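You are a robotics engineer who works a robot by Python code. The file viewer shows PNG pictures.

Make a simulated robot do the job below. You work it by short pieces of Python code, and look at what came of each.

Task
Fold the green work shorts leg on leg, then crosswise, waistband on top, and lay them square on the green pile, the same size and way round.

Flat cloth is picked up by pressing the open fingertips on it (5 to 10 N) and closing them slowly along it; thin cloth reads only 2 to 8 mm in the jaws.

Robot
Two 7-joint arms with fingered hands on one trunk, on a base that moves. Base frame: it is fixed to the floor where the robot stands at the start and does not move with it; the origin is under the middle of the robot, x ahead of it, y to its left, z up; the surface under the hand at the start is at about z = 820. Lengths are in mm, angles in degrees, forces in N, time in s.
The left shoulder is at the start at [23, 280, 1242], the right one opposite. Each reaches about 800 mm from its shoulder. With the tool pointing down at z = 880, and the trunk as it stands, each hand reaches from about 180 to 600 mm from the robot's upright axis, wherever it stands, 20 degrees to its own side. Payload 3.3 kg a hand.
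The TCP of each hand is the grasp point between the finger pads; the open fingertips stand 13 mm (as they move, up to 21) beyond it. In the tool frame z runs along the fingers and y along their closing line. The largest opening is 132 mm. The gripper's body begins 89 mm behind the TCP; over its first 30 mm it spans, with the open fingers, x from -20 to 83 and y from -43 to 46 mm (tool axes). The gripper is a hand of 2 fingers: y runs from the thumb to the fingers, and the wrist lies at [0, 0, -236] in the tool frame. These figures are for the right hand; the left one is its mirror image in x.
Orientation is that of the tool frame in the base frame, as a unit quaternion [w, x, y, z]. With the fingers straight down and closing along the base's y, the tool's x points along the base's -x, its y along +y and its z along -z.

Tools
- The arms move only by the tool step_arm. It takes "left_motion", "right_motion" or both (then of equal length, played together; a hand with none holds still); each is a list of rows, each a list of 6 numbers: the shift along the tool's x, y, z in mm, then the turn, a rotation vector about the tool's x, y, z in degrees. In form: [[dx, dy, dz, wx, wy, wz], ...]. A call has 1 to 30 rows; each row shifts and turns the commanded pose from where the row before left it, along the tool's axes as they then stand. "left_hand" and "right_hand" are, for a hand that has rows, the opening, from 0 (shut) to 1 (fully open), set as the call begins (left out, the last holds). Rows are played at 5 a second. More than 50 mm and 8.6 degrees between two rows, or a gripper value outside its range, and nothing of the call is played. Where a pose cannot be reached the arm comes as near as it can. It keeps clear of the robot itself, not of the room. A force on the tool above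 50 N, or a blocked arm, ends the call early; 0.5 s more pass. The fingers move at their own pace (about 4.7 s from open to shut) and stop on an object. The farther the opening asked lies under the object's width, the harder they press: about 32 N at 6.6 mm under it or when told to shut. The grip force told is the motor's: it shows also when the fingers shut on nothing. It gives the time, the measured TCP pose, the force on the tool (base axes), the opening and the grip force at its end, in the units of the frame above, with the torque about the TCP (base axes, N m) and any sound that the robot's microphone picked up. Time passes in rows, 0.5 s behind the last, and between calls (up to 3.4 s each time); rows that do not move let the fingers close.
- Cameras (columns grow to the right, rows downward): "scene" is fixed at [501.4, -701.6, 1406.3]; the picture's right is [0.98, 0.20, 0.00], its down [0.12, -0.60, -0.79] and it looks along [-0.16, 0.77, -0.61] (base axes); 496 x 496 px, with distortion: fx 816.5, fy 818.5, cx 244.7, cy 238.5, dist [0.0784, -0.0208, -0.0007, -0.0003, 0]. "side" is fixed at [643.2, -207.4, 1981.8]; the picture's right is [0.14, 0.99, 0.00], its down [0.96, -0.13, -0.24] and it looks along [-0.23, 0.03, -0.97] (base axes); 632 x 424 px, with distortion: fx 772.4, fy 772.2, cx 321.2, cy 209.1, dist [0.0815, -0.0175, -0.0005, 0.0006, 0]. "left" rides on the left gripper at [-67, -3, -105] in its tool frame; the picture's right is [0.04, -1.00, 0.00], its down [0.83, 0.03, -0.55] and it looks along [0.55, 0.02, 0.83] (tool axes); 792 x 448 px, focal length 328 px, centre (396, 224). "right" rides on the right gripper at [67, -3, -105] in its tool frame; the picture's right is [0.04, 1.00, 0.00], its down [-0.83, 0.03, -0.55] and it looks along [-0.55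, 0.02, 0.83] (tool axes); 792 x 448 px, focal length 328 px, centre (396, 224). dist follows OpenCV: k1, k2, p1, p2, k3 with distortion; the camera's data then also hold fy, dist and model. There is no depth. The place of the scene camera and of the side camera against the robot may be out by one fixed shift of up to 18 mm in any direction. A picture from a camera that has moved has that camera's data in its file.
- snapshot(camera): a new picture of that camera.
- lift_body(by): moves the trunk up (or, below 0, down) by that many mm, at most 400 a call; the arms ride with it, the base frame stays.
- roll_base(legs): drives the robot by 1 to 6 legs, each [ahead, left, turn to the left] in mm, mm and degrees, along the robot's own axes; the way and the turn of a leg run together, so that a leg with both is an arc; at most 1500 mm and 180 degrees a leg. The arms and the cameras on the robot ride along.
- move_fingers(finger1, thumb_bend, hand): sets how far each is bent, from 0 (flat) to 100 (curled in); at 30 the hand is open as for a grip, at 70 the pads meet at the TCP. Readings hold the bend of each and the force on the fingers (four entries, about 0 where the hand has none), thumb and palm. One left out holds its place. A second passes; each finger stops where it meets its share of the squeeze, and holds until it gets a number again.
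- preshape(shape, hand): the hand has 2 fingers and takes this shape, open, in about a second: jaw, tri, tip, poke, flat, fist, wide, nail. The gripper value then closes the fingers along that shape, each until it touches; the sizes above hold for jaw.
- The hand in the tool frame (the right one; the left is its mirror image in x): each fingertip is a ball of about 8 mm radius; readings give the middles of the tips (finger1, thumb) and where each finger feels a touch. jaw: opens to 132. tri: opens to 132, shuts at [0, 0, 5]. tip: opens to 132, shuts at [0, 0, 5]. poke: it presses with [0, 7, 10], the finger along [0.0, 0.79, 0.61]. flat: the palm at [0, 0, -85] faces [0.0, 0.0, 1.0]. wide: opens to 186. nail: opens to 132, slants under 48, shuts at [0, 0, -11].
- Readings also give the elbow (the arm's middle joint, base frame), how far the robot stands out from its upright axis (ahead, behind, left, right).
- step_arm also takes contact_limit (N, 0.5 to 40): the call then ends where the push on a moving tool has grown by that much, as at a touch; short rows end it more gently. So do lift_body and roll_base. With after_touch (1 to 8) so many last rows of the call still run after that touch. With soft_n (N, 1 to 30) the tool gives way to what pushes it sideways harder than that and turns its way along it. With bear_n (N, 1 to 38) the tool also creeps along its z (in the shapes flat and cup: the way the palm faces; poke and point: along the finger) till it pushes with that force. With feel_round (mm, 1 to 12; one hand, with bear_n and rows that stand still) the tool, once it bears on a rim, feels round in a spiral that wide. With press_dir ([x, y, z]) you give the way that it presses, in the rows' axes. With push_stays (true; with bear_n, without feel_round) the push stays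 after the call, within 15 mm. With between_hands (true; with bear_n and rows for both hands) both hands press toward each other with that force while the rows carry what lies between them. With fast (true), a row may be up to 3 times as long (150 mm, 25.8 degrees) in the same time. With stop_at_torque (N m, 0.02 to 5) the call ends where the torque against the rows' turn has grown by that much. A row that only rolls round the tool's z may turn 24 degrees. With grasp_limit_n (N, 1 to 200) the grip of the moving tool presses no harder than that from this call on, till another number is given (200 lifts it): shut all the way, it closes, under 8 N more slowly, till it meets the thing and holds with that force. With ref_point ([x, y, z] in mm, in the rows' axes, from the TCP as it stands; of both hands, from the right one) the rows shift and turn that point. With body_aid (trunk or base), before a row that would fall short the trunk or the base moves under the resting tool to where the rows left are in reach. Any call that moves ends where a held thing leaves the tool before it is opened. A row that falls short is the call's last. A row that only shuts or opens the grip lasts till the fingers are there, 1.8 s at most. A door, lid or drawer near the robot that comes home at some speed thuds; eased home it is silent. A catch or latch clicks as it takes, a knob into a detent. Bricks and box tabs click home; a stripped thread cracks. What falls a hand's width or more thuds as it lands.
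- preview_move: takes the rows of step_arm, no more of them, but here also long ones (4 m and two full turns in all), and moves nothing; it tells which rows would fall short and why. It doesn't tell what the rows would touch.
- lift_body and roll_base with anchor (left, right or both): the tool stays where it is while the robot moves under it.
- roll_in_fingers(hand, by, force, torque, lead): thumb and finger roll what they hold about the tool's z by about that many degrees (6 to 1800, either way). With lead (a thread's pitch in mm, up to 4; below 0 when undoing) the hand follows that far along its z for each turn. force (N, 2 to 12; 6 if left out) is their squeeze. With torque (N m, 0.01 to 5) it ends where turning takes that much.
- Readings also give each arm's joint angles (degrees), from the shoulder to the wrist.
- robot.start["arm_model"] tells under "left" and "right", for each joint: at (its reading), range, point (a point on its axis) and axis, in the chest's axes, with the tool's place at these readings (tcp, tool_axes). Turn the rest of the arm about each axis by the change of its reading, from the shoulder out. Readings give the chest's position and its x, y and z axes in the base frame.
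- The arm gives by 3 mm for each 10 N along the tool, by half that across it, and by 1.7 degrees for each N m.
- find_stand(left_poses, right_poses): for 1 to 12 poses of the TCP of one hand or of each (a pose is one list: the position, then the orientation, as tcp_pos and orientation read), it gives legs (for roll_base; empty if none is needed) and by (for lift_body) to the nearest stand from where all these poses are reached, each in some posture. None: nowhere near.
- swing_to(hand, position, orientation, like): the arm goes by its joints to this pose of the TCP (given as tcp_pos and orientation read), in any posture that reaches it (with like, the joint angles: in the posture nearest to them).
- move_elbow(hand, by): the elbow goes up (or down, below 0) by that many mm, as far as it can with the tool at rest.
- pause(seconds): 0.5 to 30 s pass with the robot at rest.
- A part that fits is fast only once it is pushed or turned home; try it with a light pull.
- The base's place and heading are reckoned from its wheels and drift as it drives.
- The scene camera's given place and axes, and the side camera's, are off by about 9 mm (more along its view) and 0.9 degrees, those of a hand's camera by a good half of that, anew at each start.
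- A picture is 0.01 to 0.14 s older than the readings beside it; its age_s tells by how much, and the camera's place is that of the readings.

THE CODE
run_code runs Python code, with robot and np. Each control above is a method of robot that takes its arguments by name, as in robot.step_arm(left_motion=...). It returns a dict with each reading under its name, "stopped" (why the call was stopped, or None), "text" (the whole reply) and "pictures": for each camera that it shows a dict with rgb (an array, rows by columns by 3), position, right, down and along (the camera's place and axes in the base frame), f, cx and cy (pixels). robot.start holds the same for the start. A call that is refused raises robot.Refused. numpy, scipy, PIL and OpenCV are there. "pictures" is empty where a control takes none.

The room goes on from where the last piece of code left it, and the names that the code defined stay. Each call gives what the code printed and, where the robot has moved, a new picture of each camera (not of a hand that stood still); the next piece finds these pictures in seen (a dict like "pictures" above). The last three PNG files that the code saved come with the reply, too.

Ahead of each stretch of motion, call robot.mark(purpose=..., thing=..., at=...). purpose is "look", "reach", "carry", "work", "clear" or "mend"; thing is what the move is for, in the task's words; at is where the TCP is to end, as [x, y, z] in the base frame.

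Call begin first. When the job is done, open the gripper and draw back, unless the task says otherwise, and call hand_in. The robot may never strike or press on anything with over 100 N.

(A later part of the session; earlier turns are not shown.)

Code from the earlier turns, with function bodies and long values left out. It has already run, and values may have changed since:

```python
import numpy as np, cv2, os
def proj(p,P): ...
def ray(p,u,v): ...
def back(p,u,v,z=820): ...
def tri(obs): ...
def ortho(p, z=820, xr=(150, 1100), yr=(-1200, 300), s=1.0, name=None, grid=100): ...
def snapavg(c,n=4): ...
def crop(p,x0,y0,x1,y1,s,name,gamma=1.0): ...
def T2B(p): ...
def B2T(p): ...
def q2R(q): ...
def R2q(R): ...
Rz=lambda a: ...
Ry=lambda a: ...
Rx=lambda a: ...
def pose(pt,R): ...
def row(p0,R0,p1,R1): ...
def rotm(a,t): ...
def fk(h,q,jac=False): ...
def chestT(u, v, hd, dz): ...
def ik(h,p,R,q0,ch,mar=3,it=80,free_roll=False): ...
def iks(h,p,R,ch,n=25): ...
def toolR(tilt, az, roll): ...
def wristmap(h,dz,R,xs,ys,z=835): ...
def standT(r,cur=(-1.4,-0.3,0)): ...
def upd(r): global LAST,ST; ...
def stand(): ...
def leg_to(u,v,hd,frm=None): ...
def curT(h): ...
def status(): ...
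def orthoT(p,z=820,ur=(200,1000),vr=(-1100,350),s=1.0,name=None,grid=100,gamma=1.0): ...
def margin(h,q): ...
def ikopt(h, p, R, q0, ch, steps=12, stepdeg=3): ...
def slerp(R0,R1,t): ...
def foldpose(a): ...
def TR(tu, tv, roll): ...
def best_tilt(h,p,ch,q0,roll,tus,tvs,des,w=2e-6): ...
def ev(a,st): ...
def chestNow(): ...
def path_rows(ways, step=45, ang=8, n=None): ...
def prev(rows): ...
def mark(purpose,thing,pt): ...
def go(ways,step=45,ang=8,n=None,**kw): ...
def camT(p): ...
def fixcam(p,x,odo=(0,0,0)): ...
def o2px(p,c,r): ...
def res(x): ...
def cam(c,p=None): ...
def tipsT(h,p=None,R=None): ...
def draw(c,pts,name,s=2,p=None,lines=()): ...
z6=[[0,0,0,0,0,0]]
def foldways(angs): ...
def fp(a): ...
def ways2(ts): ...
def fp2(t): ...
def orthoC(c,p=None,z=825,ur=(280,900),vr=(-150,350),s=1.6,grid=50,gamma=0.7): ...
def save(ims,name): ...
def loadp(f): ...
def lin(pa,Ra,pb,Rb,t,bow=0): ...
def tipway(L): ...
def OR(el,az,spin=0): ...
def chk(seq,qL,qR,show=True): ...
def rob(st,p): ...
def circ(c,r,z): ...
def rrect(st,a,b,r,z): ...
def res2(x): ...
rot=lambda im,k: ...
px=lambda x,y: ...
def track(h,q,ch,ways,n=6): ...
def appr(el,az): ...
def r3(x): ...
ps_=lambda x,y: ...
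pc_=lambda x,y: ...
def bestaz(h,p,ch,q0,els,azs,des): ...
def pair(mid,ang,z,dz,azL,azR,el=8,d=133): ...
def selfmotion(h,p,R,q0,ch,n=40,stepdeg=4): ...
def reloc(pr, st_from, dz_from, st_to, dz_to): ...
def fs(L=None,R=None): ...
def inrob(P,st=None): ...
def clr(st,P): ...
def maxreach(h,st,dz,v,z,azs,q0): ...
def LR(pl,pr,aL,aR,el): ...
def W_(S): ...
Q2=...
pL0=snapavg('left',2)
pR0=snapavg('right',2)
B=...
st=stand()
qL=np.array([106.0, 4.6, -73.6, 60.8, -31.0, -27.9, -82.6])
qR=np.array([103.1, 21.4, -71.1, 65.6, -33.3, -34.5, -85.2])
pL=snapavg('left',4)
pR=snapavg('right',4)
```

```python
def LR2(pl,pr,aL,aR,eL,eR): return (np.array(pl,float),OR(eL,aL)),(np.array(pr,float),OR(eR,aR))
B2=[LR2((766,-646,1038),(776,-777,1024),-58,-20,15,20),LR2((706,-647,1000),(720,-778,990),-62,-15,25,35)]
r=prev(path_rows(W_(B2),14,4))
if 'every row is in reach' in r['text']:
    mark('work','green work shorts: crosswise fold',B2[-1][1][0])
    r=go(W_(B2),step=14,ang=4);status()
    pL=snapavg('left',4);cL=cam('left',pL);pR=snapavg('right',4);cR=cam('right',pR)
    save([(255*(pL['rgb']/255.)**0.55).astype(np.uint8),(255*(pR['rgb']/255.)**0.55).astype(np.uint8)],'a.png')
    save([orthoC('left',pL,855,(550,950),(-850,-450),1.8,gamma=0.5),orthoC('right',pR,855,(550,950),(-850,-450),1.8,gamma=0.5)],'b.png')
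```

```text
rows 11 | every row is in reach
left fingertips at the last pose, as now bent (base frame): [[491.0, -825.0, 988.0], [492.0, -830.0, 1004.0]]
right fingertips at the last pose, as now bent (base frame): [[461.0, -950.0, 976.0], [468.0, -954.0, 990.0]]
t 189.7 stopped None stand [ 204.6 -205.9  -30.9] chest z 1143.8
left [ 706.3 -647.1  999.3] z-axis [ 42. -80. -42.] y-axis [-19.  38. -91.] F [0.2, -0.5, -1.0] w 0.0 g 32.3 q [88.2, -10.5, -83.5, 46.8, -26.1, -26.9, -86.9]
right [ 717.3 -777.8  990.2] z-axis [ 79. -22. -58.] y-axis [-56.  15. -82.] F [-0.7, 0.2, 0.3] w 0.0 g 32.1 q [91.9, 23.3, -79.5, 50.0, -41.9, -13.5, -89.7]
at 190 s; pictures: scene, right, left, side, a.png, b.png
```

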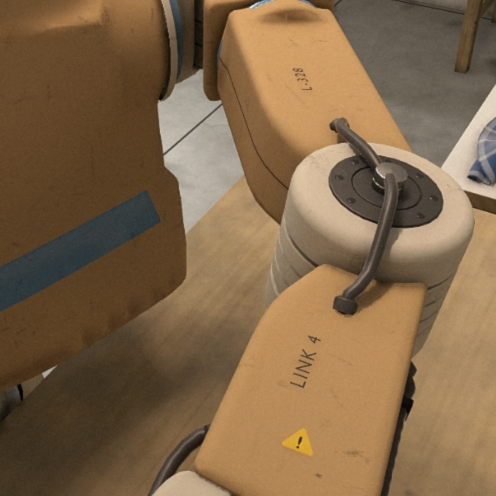

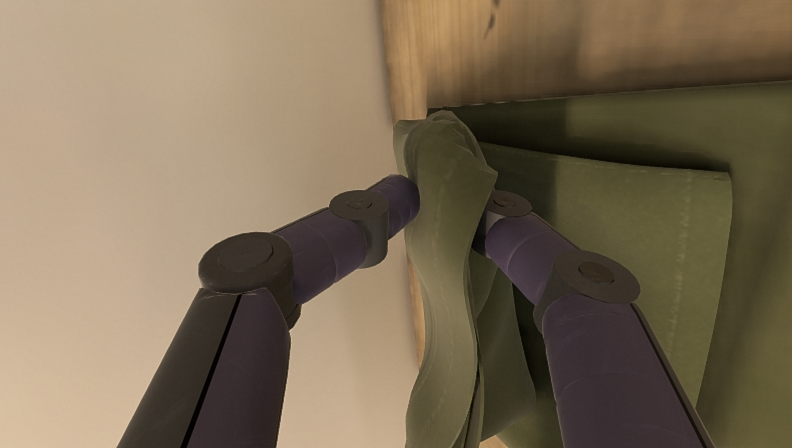

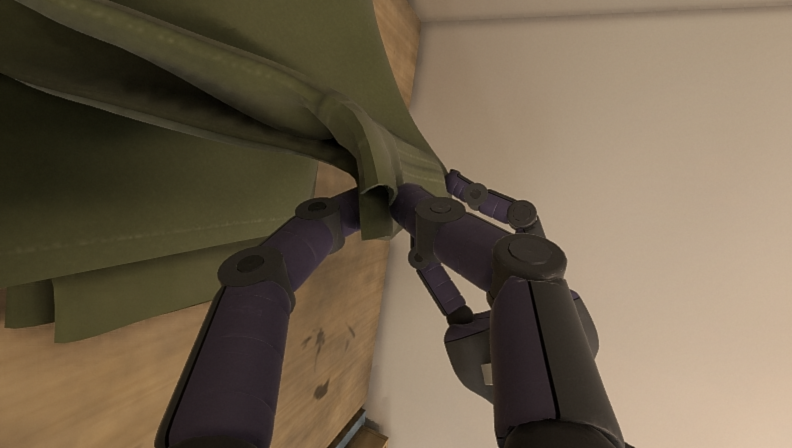

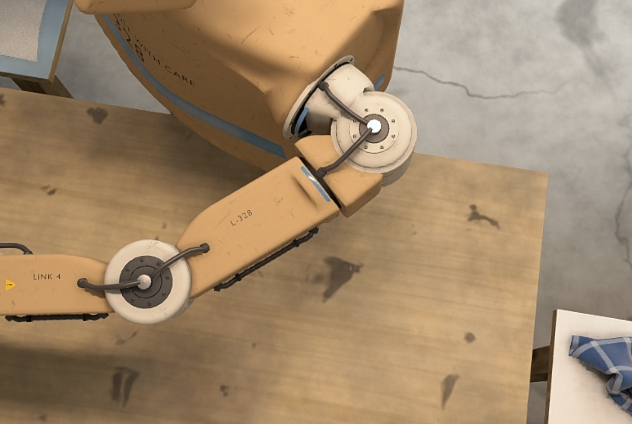

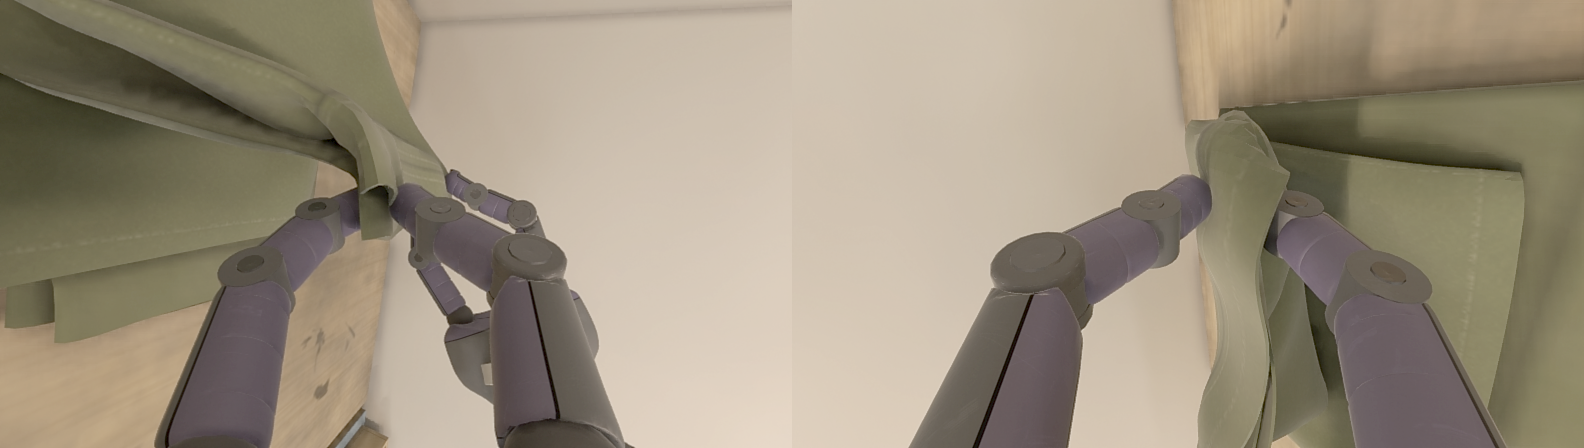

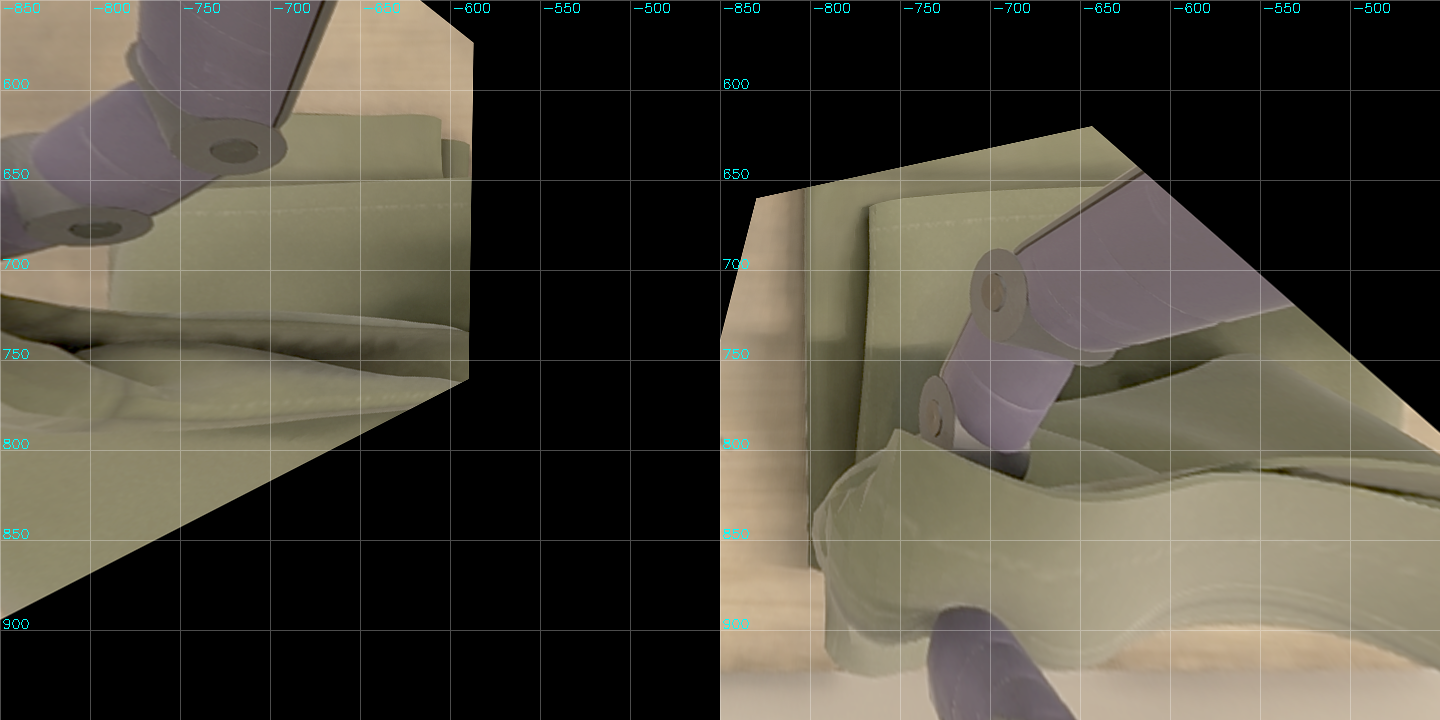

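```python
C=[LR2((660,-648,945),(677,-779,938),-66,-12,26,33),LR2((633,-649,897),(652,-780,898),-69,-10,27,30),LR2((621,-649,876),(641,-780,880),-70,-10,27,28)]
for S in C: print(round(np.linalg.norm(S[0][0]-S[1][0]),1))
r=prev(path_rows(W_(C),12,4))
def look(ur=(550,950),vr=(-850,-450),z=855,s=1.8):
    global pL,pR,cL,cR
    pL=snapavg('left',4);cL=cam('left',pL);pR=snapavg('right',4);cR=cam('right',pR)
    save([(255*(pL['rgb']/255.)**0.55).astype(np.uint8),(255*(pR['rgb']/255.)**0.55).astype(np.uint8)],'a.png')
    save([orthoC('left',pL,z,ur,vr,s,gamma=0.5),orthoC('right',pR,z,ur,vr,s,gamma=0.5)],'b.png')
if 'every row is in reach' in r['text']:
    mark('work','green work shorts: crosswise fold',C[-1][1][0])
    r=go(W_(C),step=12,ang=4);status();look()
```

```text
132.3
132.4
132.6
rows 14 | every row is in reach
left fingertips at the last pose, as now bent (base frame): [[408.0, -803.0, 865.0], [408.0, -809.0, 881.0]]
right fingertips at the last pose, as now bent (base frame): [[390.0, -931.0, 865.0], [394.0, -934.0, 880.0]]
t 193.0 stopped None stand [ 204.6 -205.9  -30.9] chest z 1144.0
left [ 619.6 -649.2  877.7] z-axis [ 31. -84. -45.] y-axis [-16.  42. -89.] F [-0.1, -0.1, 4.3] w 0.0 g 31.3 q [75.2, -11.9, -95.0, 52.7, -12.3, -28.2, -90.4]
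right [ 640.5 -778.9  880.7] z-axis [ 87. -15. -47.] y-axis [-46.   9. -88.] F [-0.3, 0.8, 3.5] w 0.0 g 32.2 q [70.9, 43.6, -81.0, 75.9, -16.1, -13.6, -97.9]
at 193 s; pictures: scene, right, left, side, a.png, b.png
```

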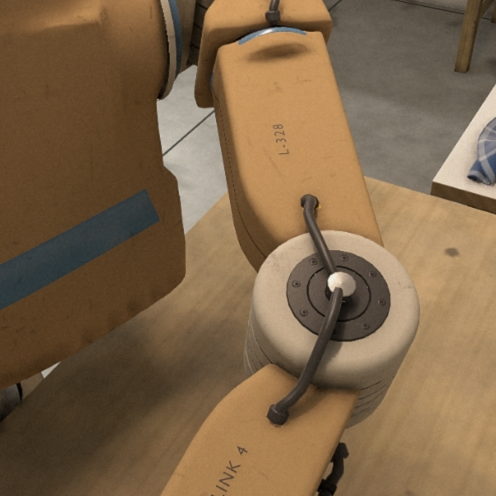

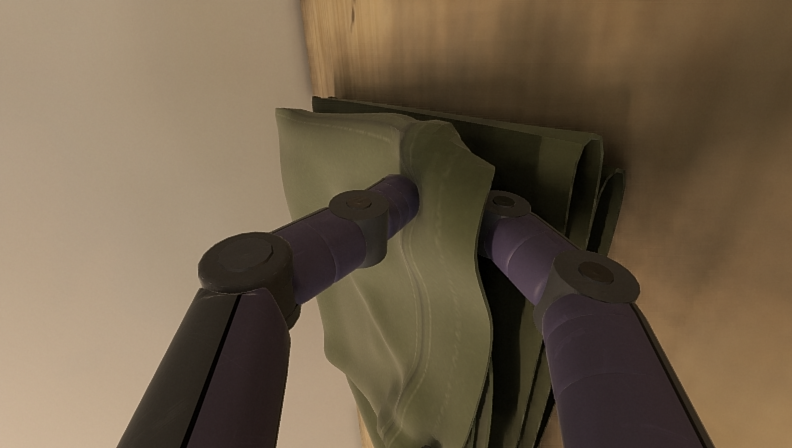

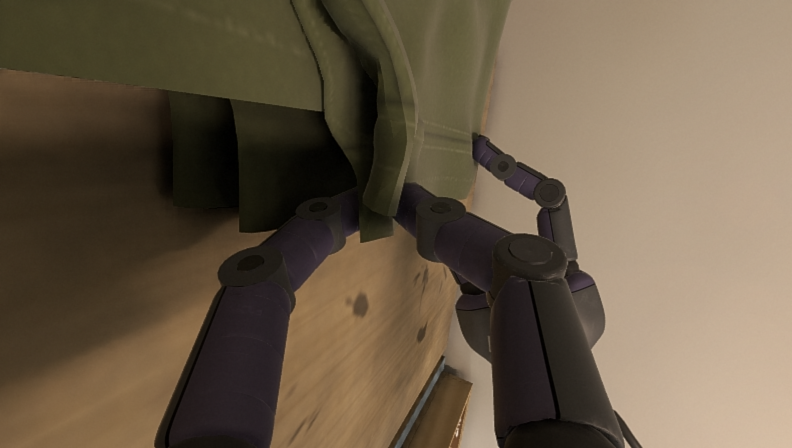

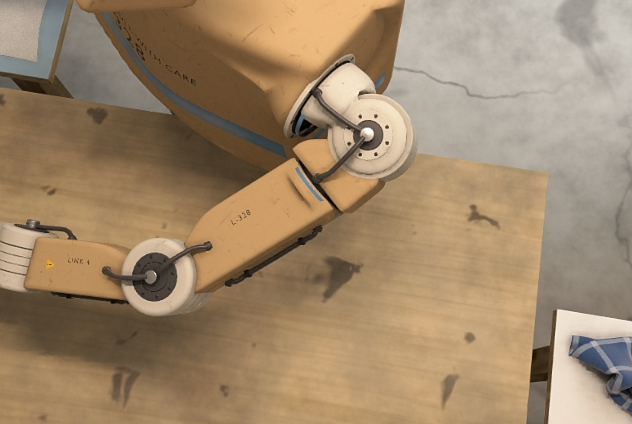

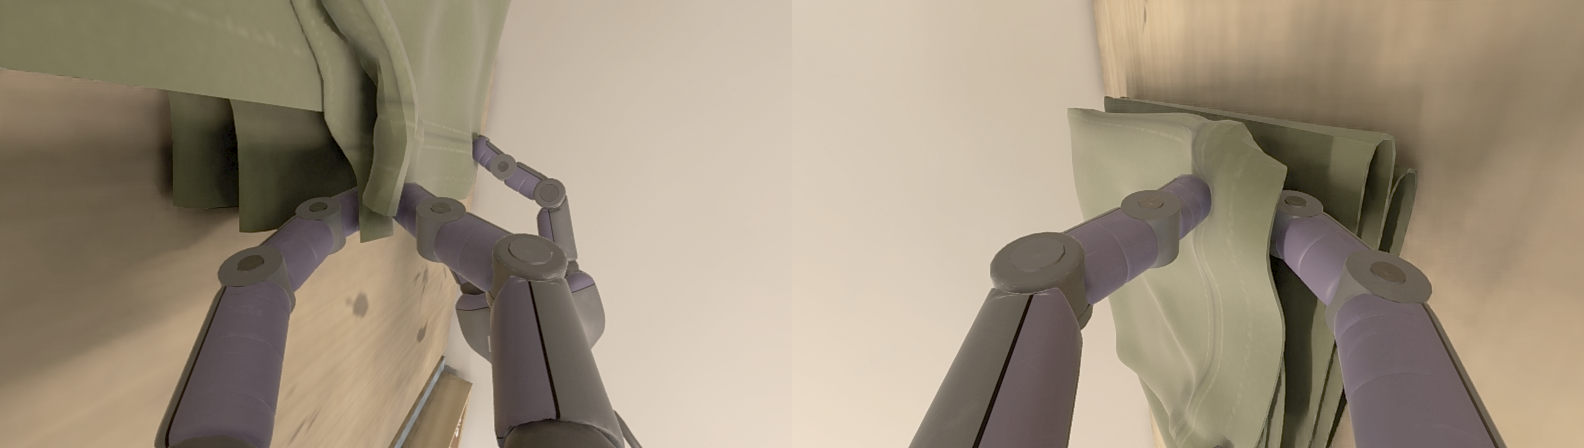

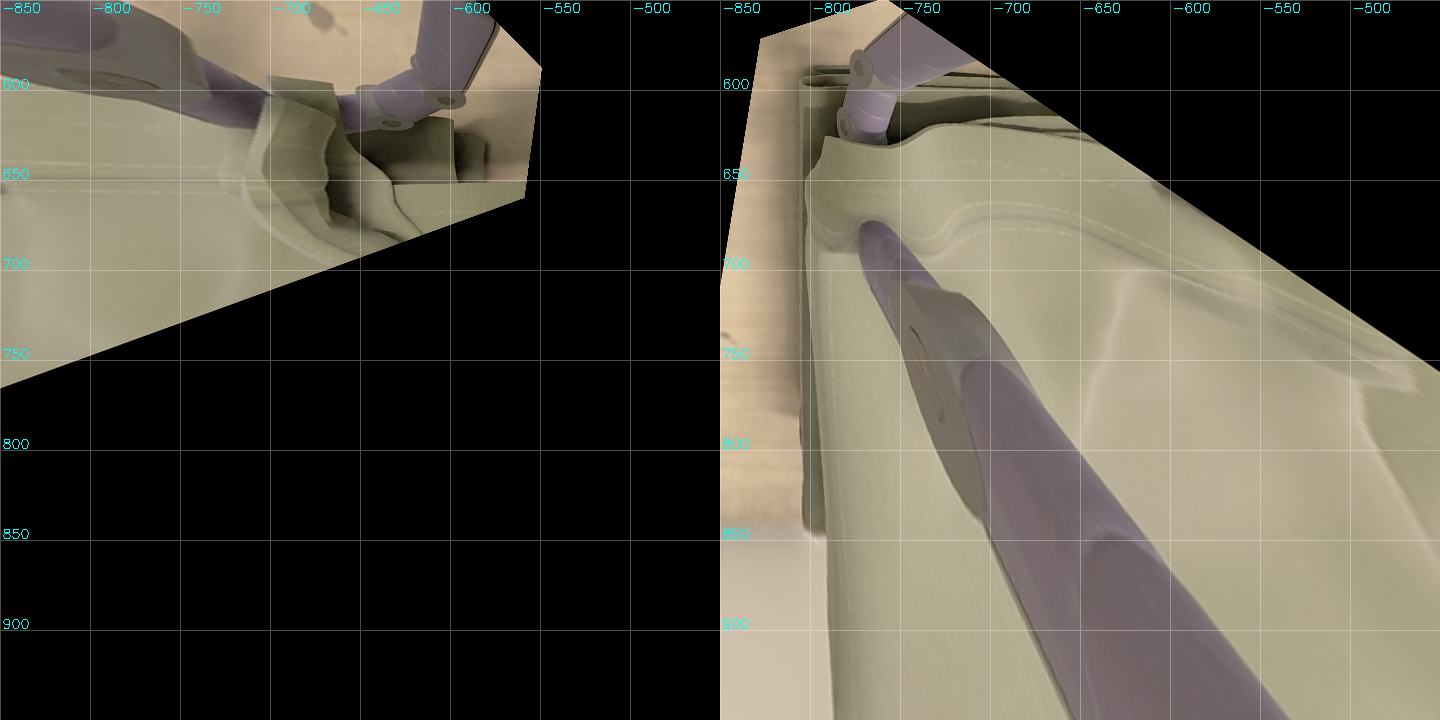

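```python
for az in(-50,-56,-62):
    S=[LR2((613,-649,884),(641,-780,887),az,-8,25,28)]
    print(az,end=' ');r=robot.preview_move(**path_rows(W_(S),12,4));print(r['text'].split('\n')[0][:200])
for px in[(277,109),(313,97),(497,167),(326,358)]:
    print(px,[back(cR,*px,z).round() for z in(890,880,870,850)])
print(cR['position'],cL['position'])
```

```text
-50 left hand would fall short: row 4, 5 (row 4: the arm would meet the robot's body; short by 2.0 mm and 4.0 degrees; no clear posture reaches the last pose from here; it does with the base 0.0 mm ahead 
-56 left hand would fall short: row 4 (row 4: the arm would meet the robot's body; short by 2.0 mm and 3.0 degrees; the last pose is in reach with the trunk moved by -50.0 mm; with body_aid the robot look
-62 every row is in reach
(277, 109) [array([ 809., -799.,  890.]), array([ 874., -794.,  880.]), array([ 939., -788.,  870.]), array([1069., -777.,  850.])]
(313, 97) [array([ 704., -812.,  890.]), array([ 743., -809.,  880.]), array([ 781., -807.,  870.]), array([ 858., -802.,  850.])]
(497, 167) [array([ 589., -806.,  890.]), array([ 599., -802.,  880.]), array([ 609., -798.,  870.]), array([ 629., -790.,  850.])]
(326, 358) [array([ 794., -567.,  890.]), array([ 855., -504.,  880.]), array([ 916., -441.,  870.]), array([1039., -314.,  850.])]
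[ 548.7 -821.3  930.1] [ 648.2 -536.6  930.8]
at 193 s; pictures: scene, side
```

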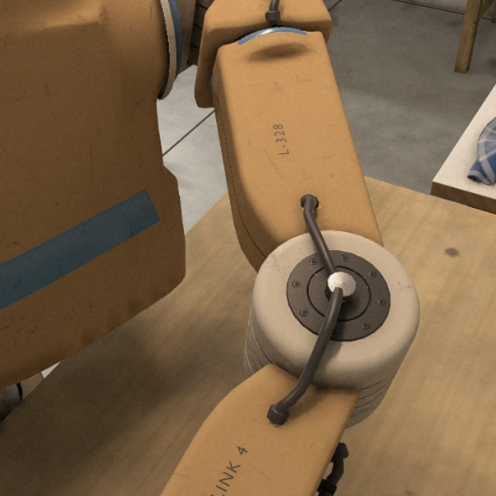

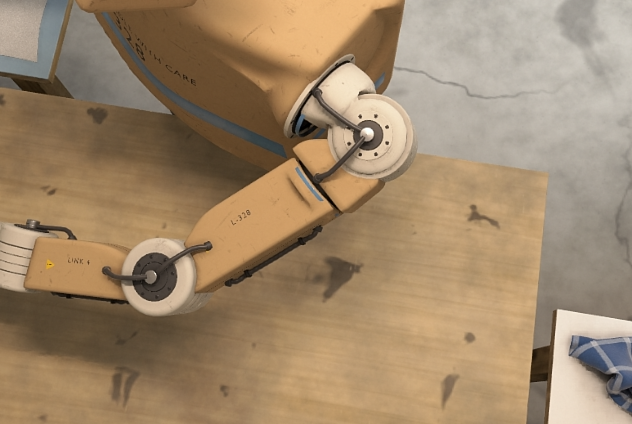

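```python
S=[LR2((614,-649,888),(641,-780,888),-63,-9,25,28)]
Wd=[LR2((592,-626,887),(606,-779,887),-66,-9,25,28),LR2((562,-596,890),(568,-778,888),-70,-9,26,28)]
r=prev(path_rows(W_(S+Wd),12,4))
if 'every row is in reach' in r['text']:
    mark('work','green work shorts: crosswise fold',S[-1][1][0])
    r=go(W_(S),step=8,ang=3);status()
    mark('clear','green work shorts',Wd[-1][1][0])
    rows=path_rows(W_(Wd),10,4)
    rows={k:[z6]*4+v for k,v in rows.items()}
    r=upd(robot.step_arm(**rows,left_hand=0.16,right_hand=0.16));status();look()
```

```text
rows 9 | every row is in reach
left fingertips at the last pose, as now bent (base frame): [[368.0, -735.0, 877.0], [368.0, -741.0, 893.0]]
right fingertips at the last pose, as now bent (base frame): [[321.0, -910.0, 872.0], [325.0, -912.0, 888.0]]
t 195.2 stopped None stand [ 204.6 -205.9  -30.9] chest z 1143.8
left [ 614.9 -649.1  886.2] z-axis [ 41. -81. -43.] y-axis [-20.  38. -90.] F [0.3, -0.5, -0.5] w 0.0 g 32.1 q [74.3, -13.8, -94.8, 55.2, -10.2, -38.6, -88.3]
right [ 641.2 -781.2  886.9] z-axis [ 87. -14. -46.] y-axis [-46.   8. -89.] F [-0.5, 0.8, 0.5] w 0.0 g 32.4 q [71.7, 44.0, -80.8, 76.1, -16.7, -13.1, -98.2]
Traceback (most recent call last):
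  File "code113", line 10, in <module>
    r=upd(robot.step_arm(**rows,left_hand=0.16,right_hand=0.16));status();look()
          ~~~~~~~~~~~~~~^^^^^^^^^^^^^^^^^^^^^^^^^^^^^^^^^^^^^^^
Refused: a row must be a list of 6 entries
at 195 s; pictures: scene, right, left, side
```

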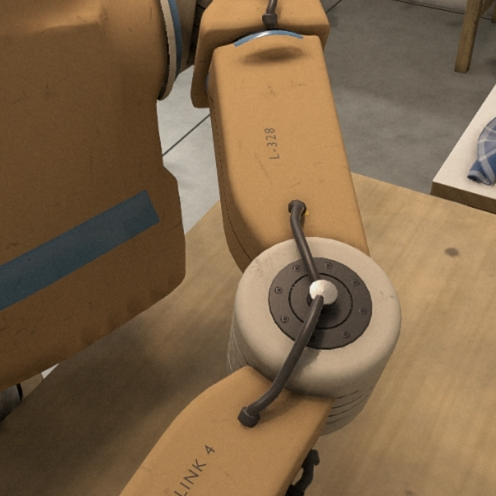

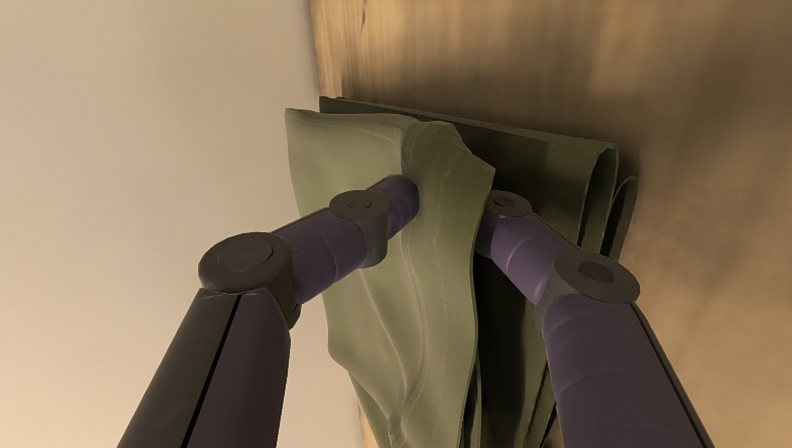

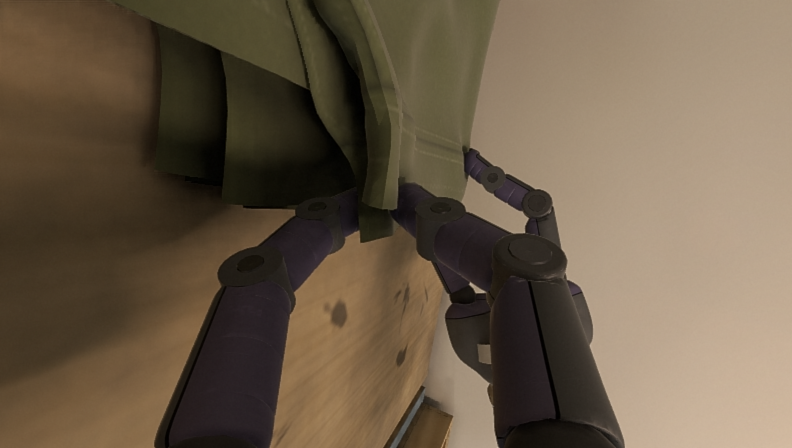

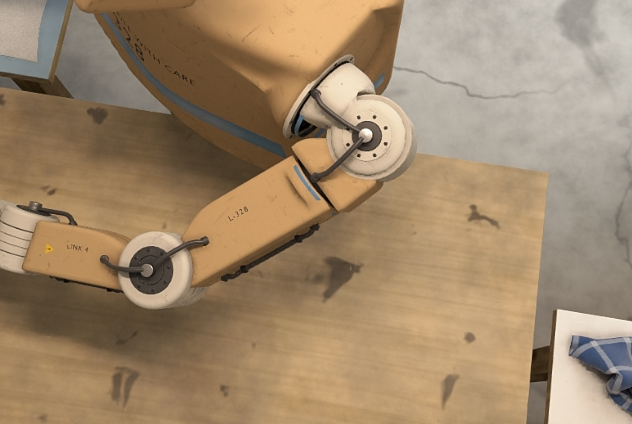

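```python
mark('clear','green work shorts',Wd[-1][1][0])
rows=path_rows(W_(Wd),10,4)
Z=[0.0]*6
rows={k:[Z]*4+v for k,v in rows.items()}
r=upd(robot.step_arm(**rows,left_hand=0.16,right_hand=0.16));status();look()
```

```text
t 199.6 stopped None stand [ 204.6 -205.9  -30.9] chest z 1143.8
left [ 561.4 -596.5  889.4] z-axis [ 31. -85. -43.] y-axis [-14.  41. -90.] F [0.2, 0.2, -0.2] w 21.3 g 0.1 q [74.7, -1.8, -97.0, 83.0, -10.9, -48.3, -87.5]
right [ 567.7 -778.2  888.1] z-axis [ 87. -14. -47.] y-axis [-47.   7. -88.] F [-0.9, 0.3, 0.5] w 22.1 g 0.1 q [67.8, 58.4, -80.2, 94.2, -15.1, -16.1, -97.4]
at 200 s; pictures: scene, right, left, side, a.png, b.png
```

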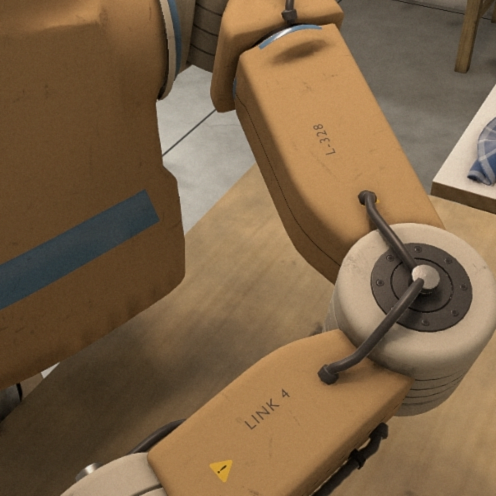

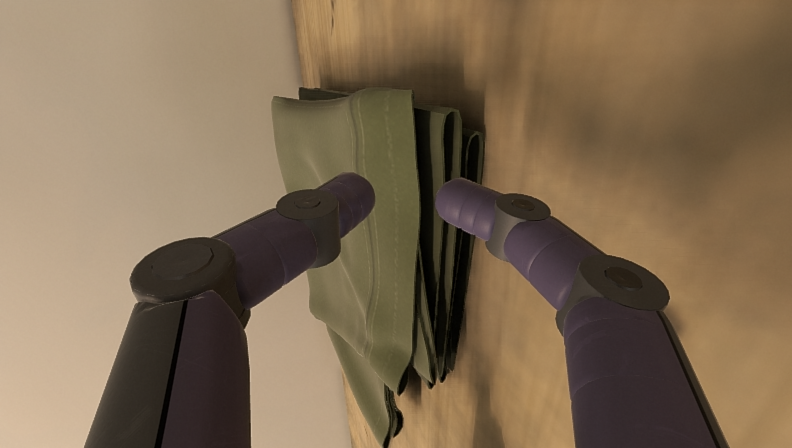

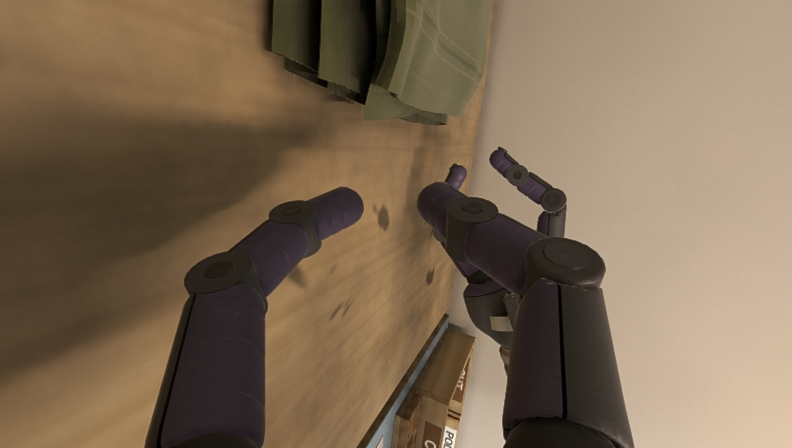

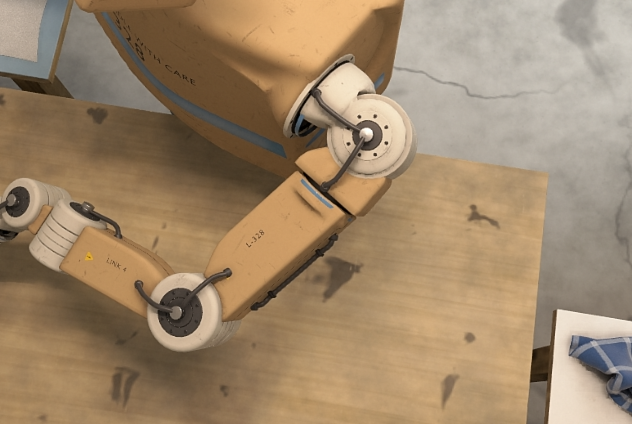

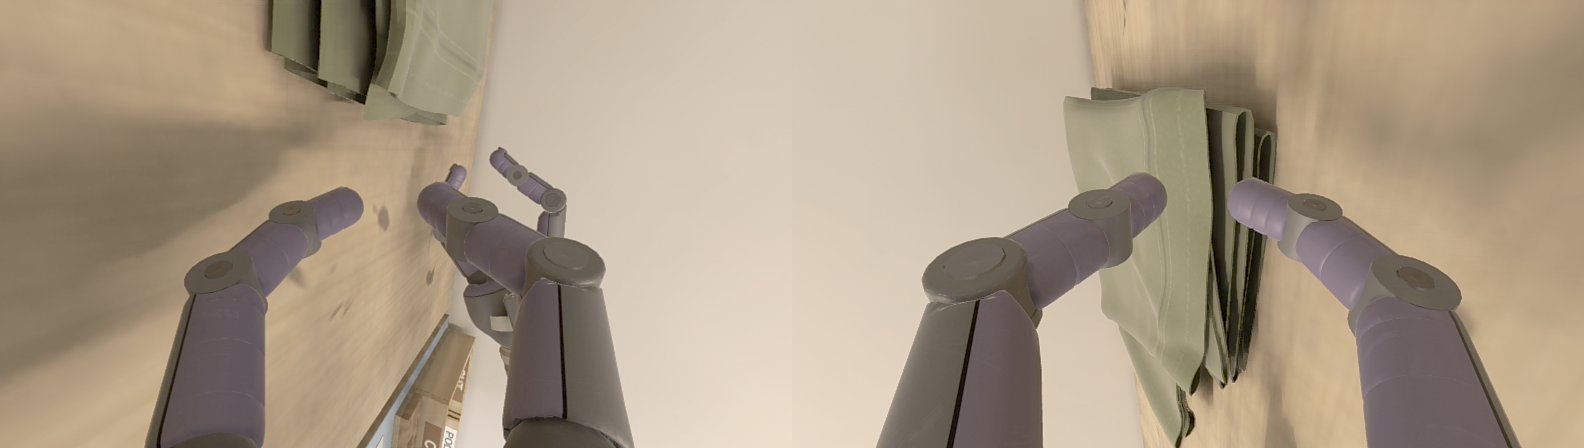

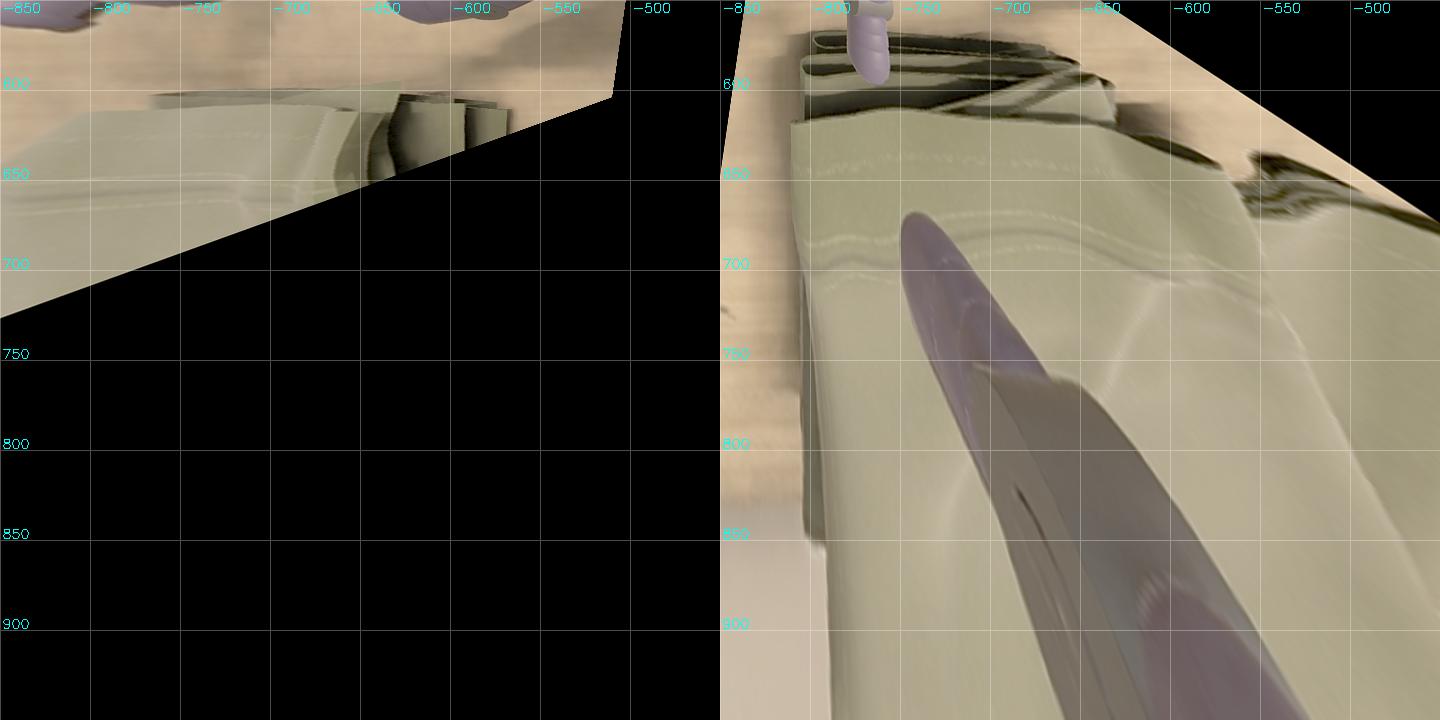

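```python
def pcam(h,p,R):
    s=-1 if h=='left' else 1
    return dict(position=np.array(p)+R@np.array([67*s,-3,-105.]),right=R@np.array([0.04,1.0*s,0]),down=R@np.array([-0.83*s,0.03,-0.55]),along=R@np.array([-0.55*s,0.02,0.83]),f=328,cx=396,cy=224)
K=np.array([(600,-803,860),(871,-803,870),(871,-520,870),(650,-470,860),(600,-610,860)],float)
cands={'right':[((590,-770,1060),55,-8),((620,-760,1100),60,-5),((640,-720,1100),60,10)],'left':[((590,-500,1060),50,-35),((620,-480,1090),55,-30),((640,-480,1090),55,-45),((620,-440,1080),50,-50)]}
for h in cands:
    for p,el,az in cands[h]:
        c=pcam(h,p,OR(el,az));r=robot.preview_move(**path_rows({h:[(np.array(p,float),OR(el,az))]},30,8))
        print(h,p,el,az,c['position'].round(),proj(c,K).round().tolist(),r['text'].split('\n')[0][:90])
```

```text
right (590, -770, 1060) 55 -8 [ 523. -828. 1148.] [[532.0, 68.0], [293.0, 76.0], [333.0, 268.0], [462.0, 343.0], [509.0, 270.0]] every row is in reach
right (620, -760, 1100) 60 -5 [ 564. -822. 1192.] [[563.0, 47.0], [307.0, 50.0], [338.0, 249.0], [470.0, 315.0], [524.0, 242.0]] every row is in reach
right (640, -720, 1100) 60 10 [ 602. -795. 1192.] [[632.0, 4.0], [328.0, -66.0], [316.0, 185.0], [442.0, 277.0], [519.0, 214.0]] every row is in reach
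left (590, -500, 1060) 50 -35 [ 575. -408. 1142.] [[410.0, 258.0], [520.0, 121.0], [460.0, -100.0], [249.0, 26.0], [327.0, 186.0]] left hand would fall short: row 6, 7 (row 6: the arm would meet the robot's body; short by
left (620, -480, 1090) 55 -30 [ 603. -393. 1178.] [[394.0, 282.0], [512.0, 164.0], [459.0, -24.0], [260.0, 73.0], [318.0, 210.0]] left hand would fall short: row 7, 8 (row 7: the arm would meet the robot's body; short by
left (640, -480, 1090) 55 -45 [ 647. -392. 1178.] [[423.0, 252.0], [527.0, 106.0], [424.0, -87.0], [238.0, 89.0], [331.0, 204.0]] every row is in reach
left (620, -440, 1080) 50 -50 [ 629. -347. 1162.] [[439.0, 234.0], [526.0, 84.0], [429.0, -92.0], [271.0, 99.0], [357.0, 198.0]] every row is in reach
at 200 s; pictures: scene, side
```

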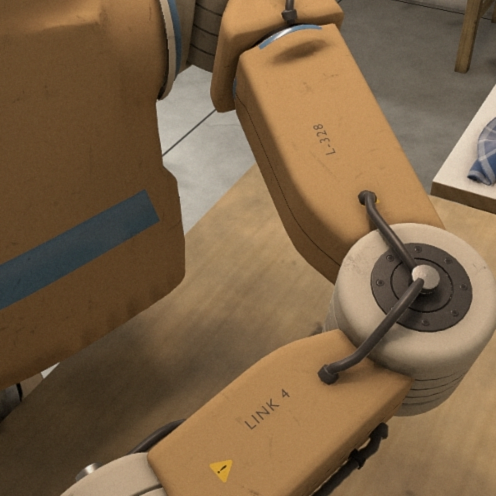

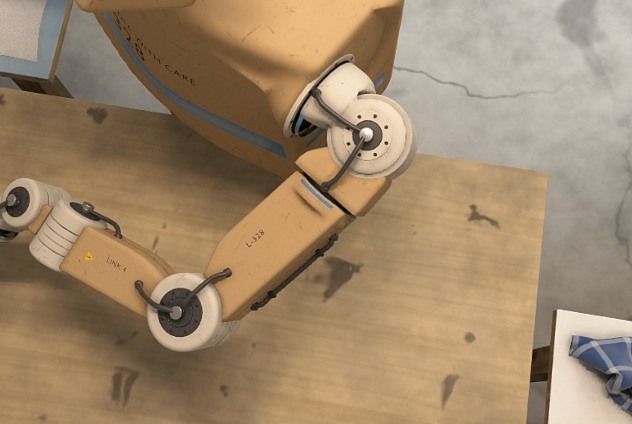

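```python
best=None
for p,el,az in[((700,-440,1080),52,-30),((690,-440,1080),52,-35),((680,-460,1090),55,-38),((640,-480,1090),55,-45)]:
    Wv={'left':[(np.array([600,-540,980.]),OR(36,-58)),(np.array(p,float),OR(el,az))],'right':[(np.array([575,-775,980.]),OR(40,-8)),(np.array([610,-765,1080.]),OR(58,-6))]}
    r=robot.preview_move(**path_rows(Wv,16,4));ok='every row is in reach' in r['text']
    print(p,ok,proj(pcam('left',p,OR(el,az)),K).round().tolist())
    if ok and best is None:best=Wv
mark('clear','green work shorts',best['right'][-1][0])
r=go(best,step=16,ang=4,left_hand=1.0,right_hand=1.0);status();look(z=868,vr=(-850,-420))
```

```text
(700, -440, 1080) True [[367.0, 335.0], [479.0, 213.0], [413.0, 63.0], [216.0, 177.0], [284.0, 286.0]]
(690, -440, 1080) True [[386.0, 315.0], [491.0, 189.0], [417.0, 39.0], [230.0, 169.0], [303.0, 272.0]]
(680, -460, 1090) True [[397.0, 294.0], [506.0, 166.0], [421.0, 2.0], [231.0, 140.0], [310.0, 247.0]]
(640, -480, 1090) True [[423.0, 252.0], [527.0, 106.0], [424.0, -87.0], [238.0, 89.0], [331.0, 204.0]]
t 204.8 stopped None stand [ 204.6 -205.9  -30.9] chest z 1143.8
left [ 701.3 -440.7 1080.3] z-axis [ 53. -31. -79.] y-axis [-68.  40. -61.] F [-0.1, 0.1, -0.3] w 131.9 g 0.2 q [123.7, -4.2, -94.3, 66.8, -84.5, -4.8, -18.5]
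right [ 612.3 -766.7 1081.1] z-axis [ 52.  -5. -85.] y-axis [-85.   9. -53.] F [-0.6, 0.1, 0.4] w 130.2 g 0.1 q [119.6, 10.0, -118.5, 22.7, -71.2, 38.1, -93.0]
at 205 s; pictures: scene, right, left, side, a.png, b.png
```

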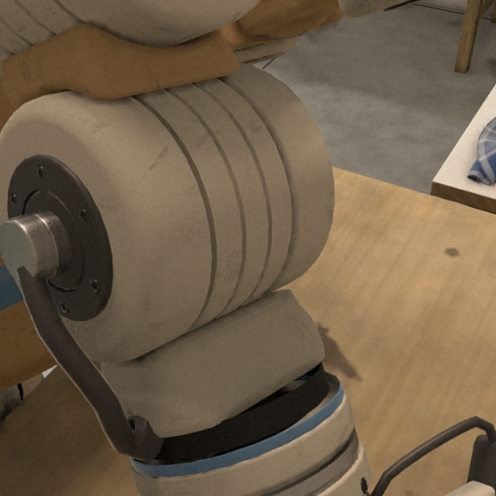

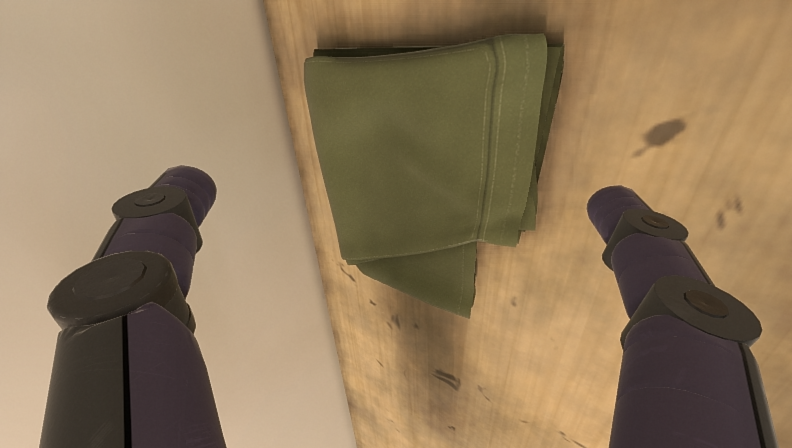

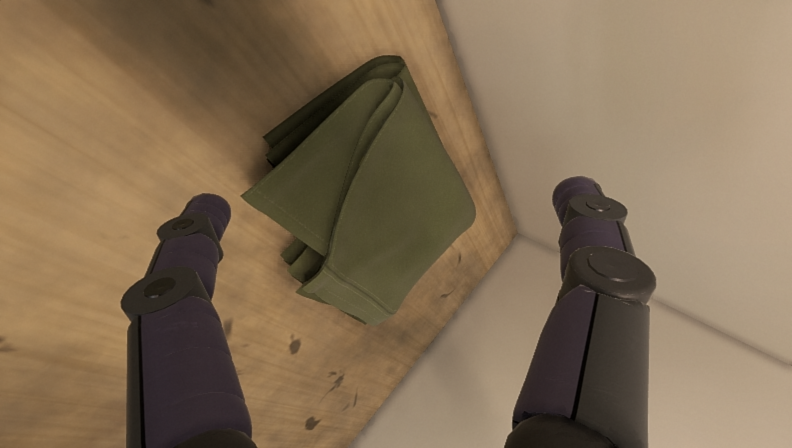

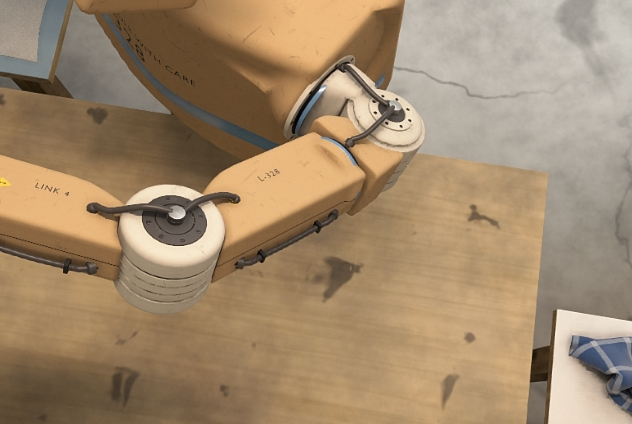

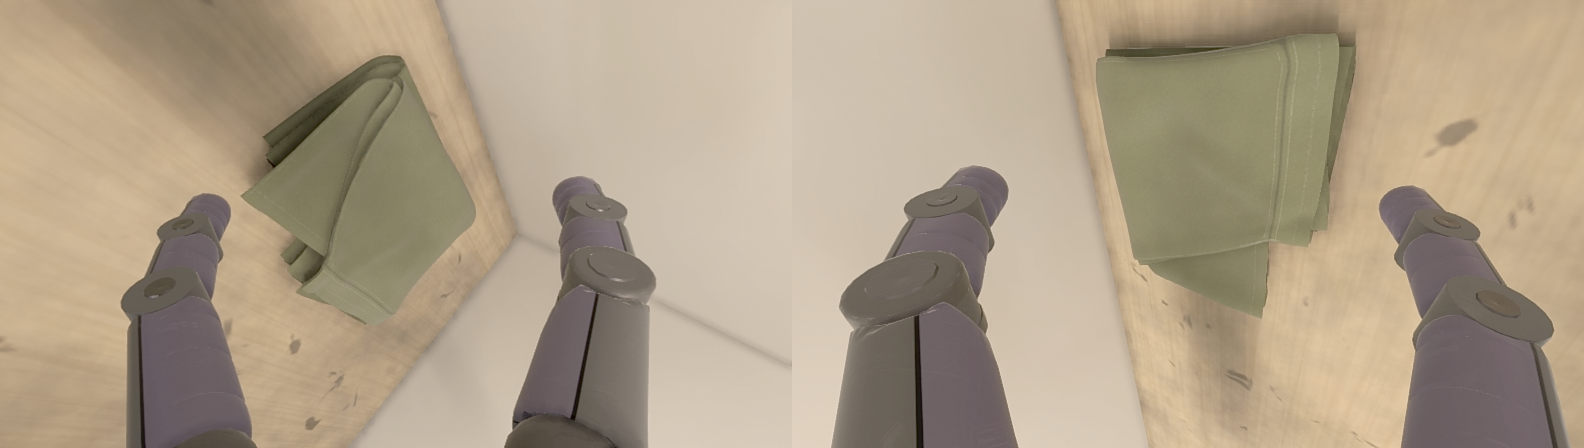

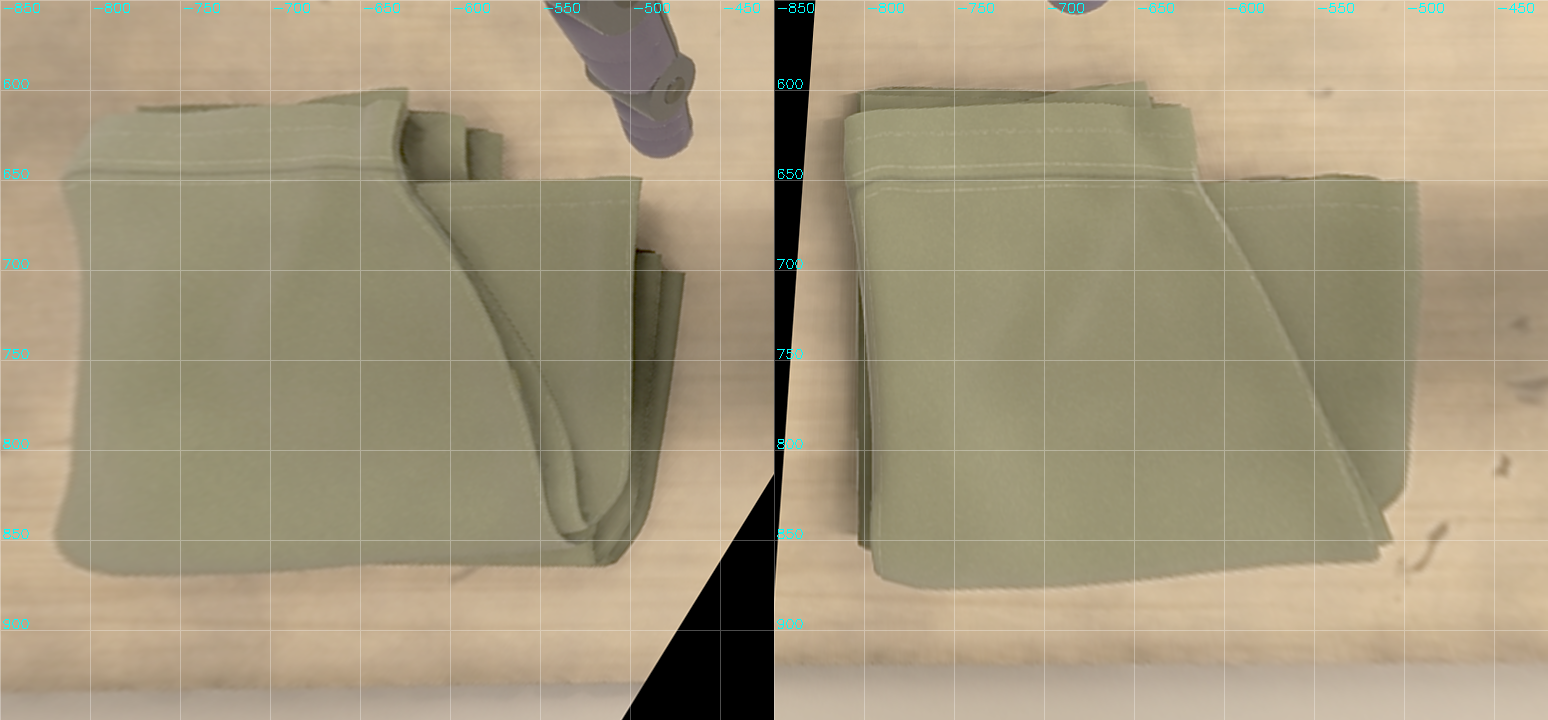

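```python
pL=snapavg('left',6);pR=snapavg('right',6);cL=cam('left',pL);cR=cam('right',pR)
crop(pL,220,40,500,340,4,'a.png',0.55);crop(pR,290,20,590,330,4,'b.png',0.55)
```

```text
at 205 s; pictures: a.png, b.png
```

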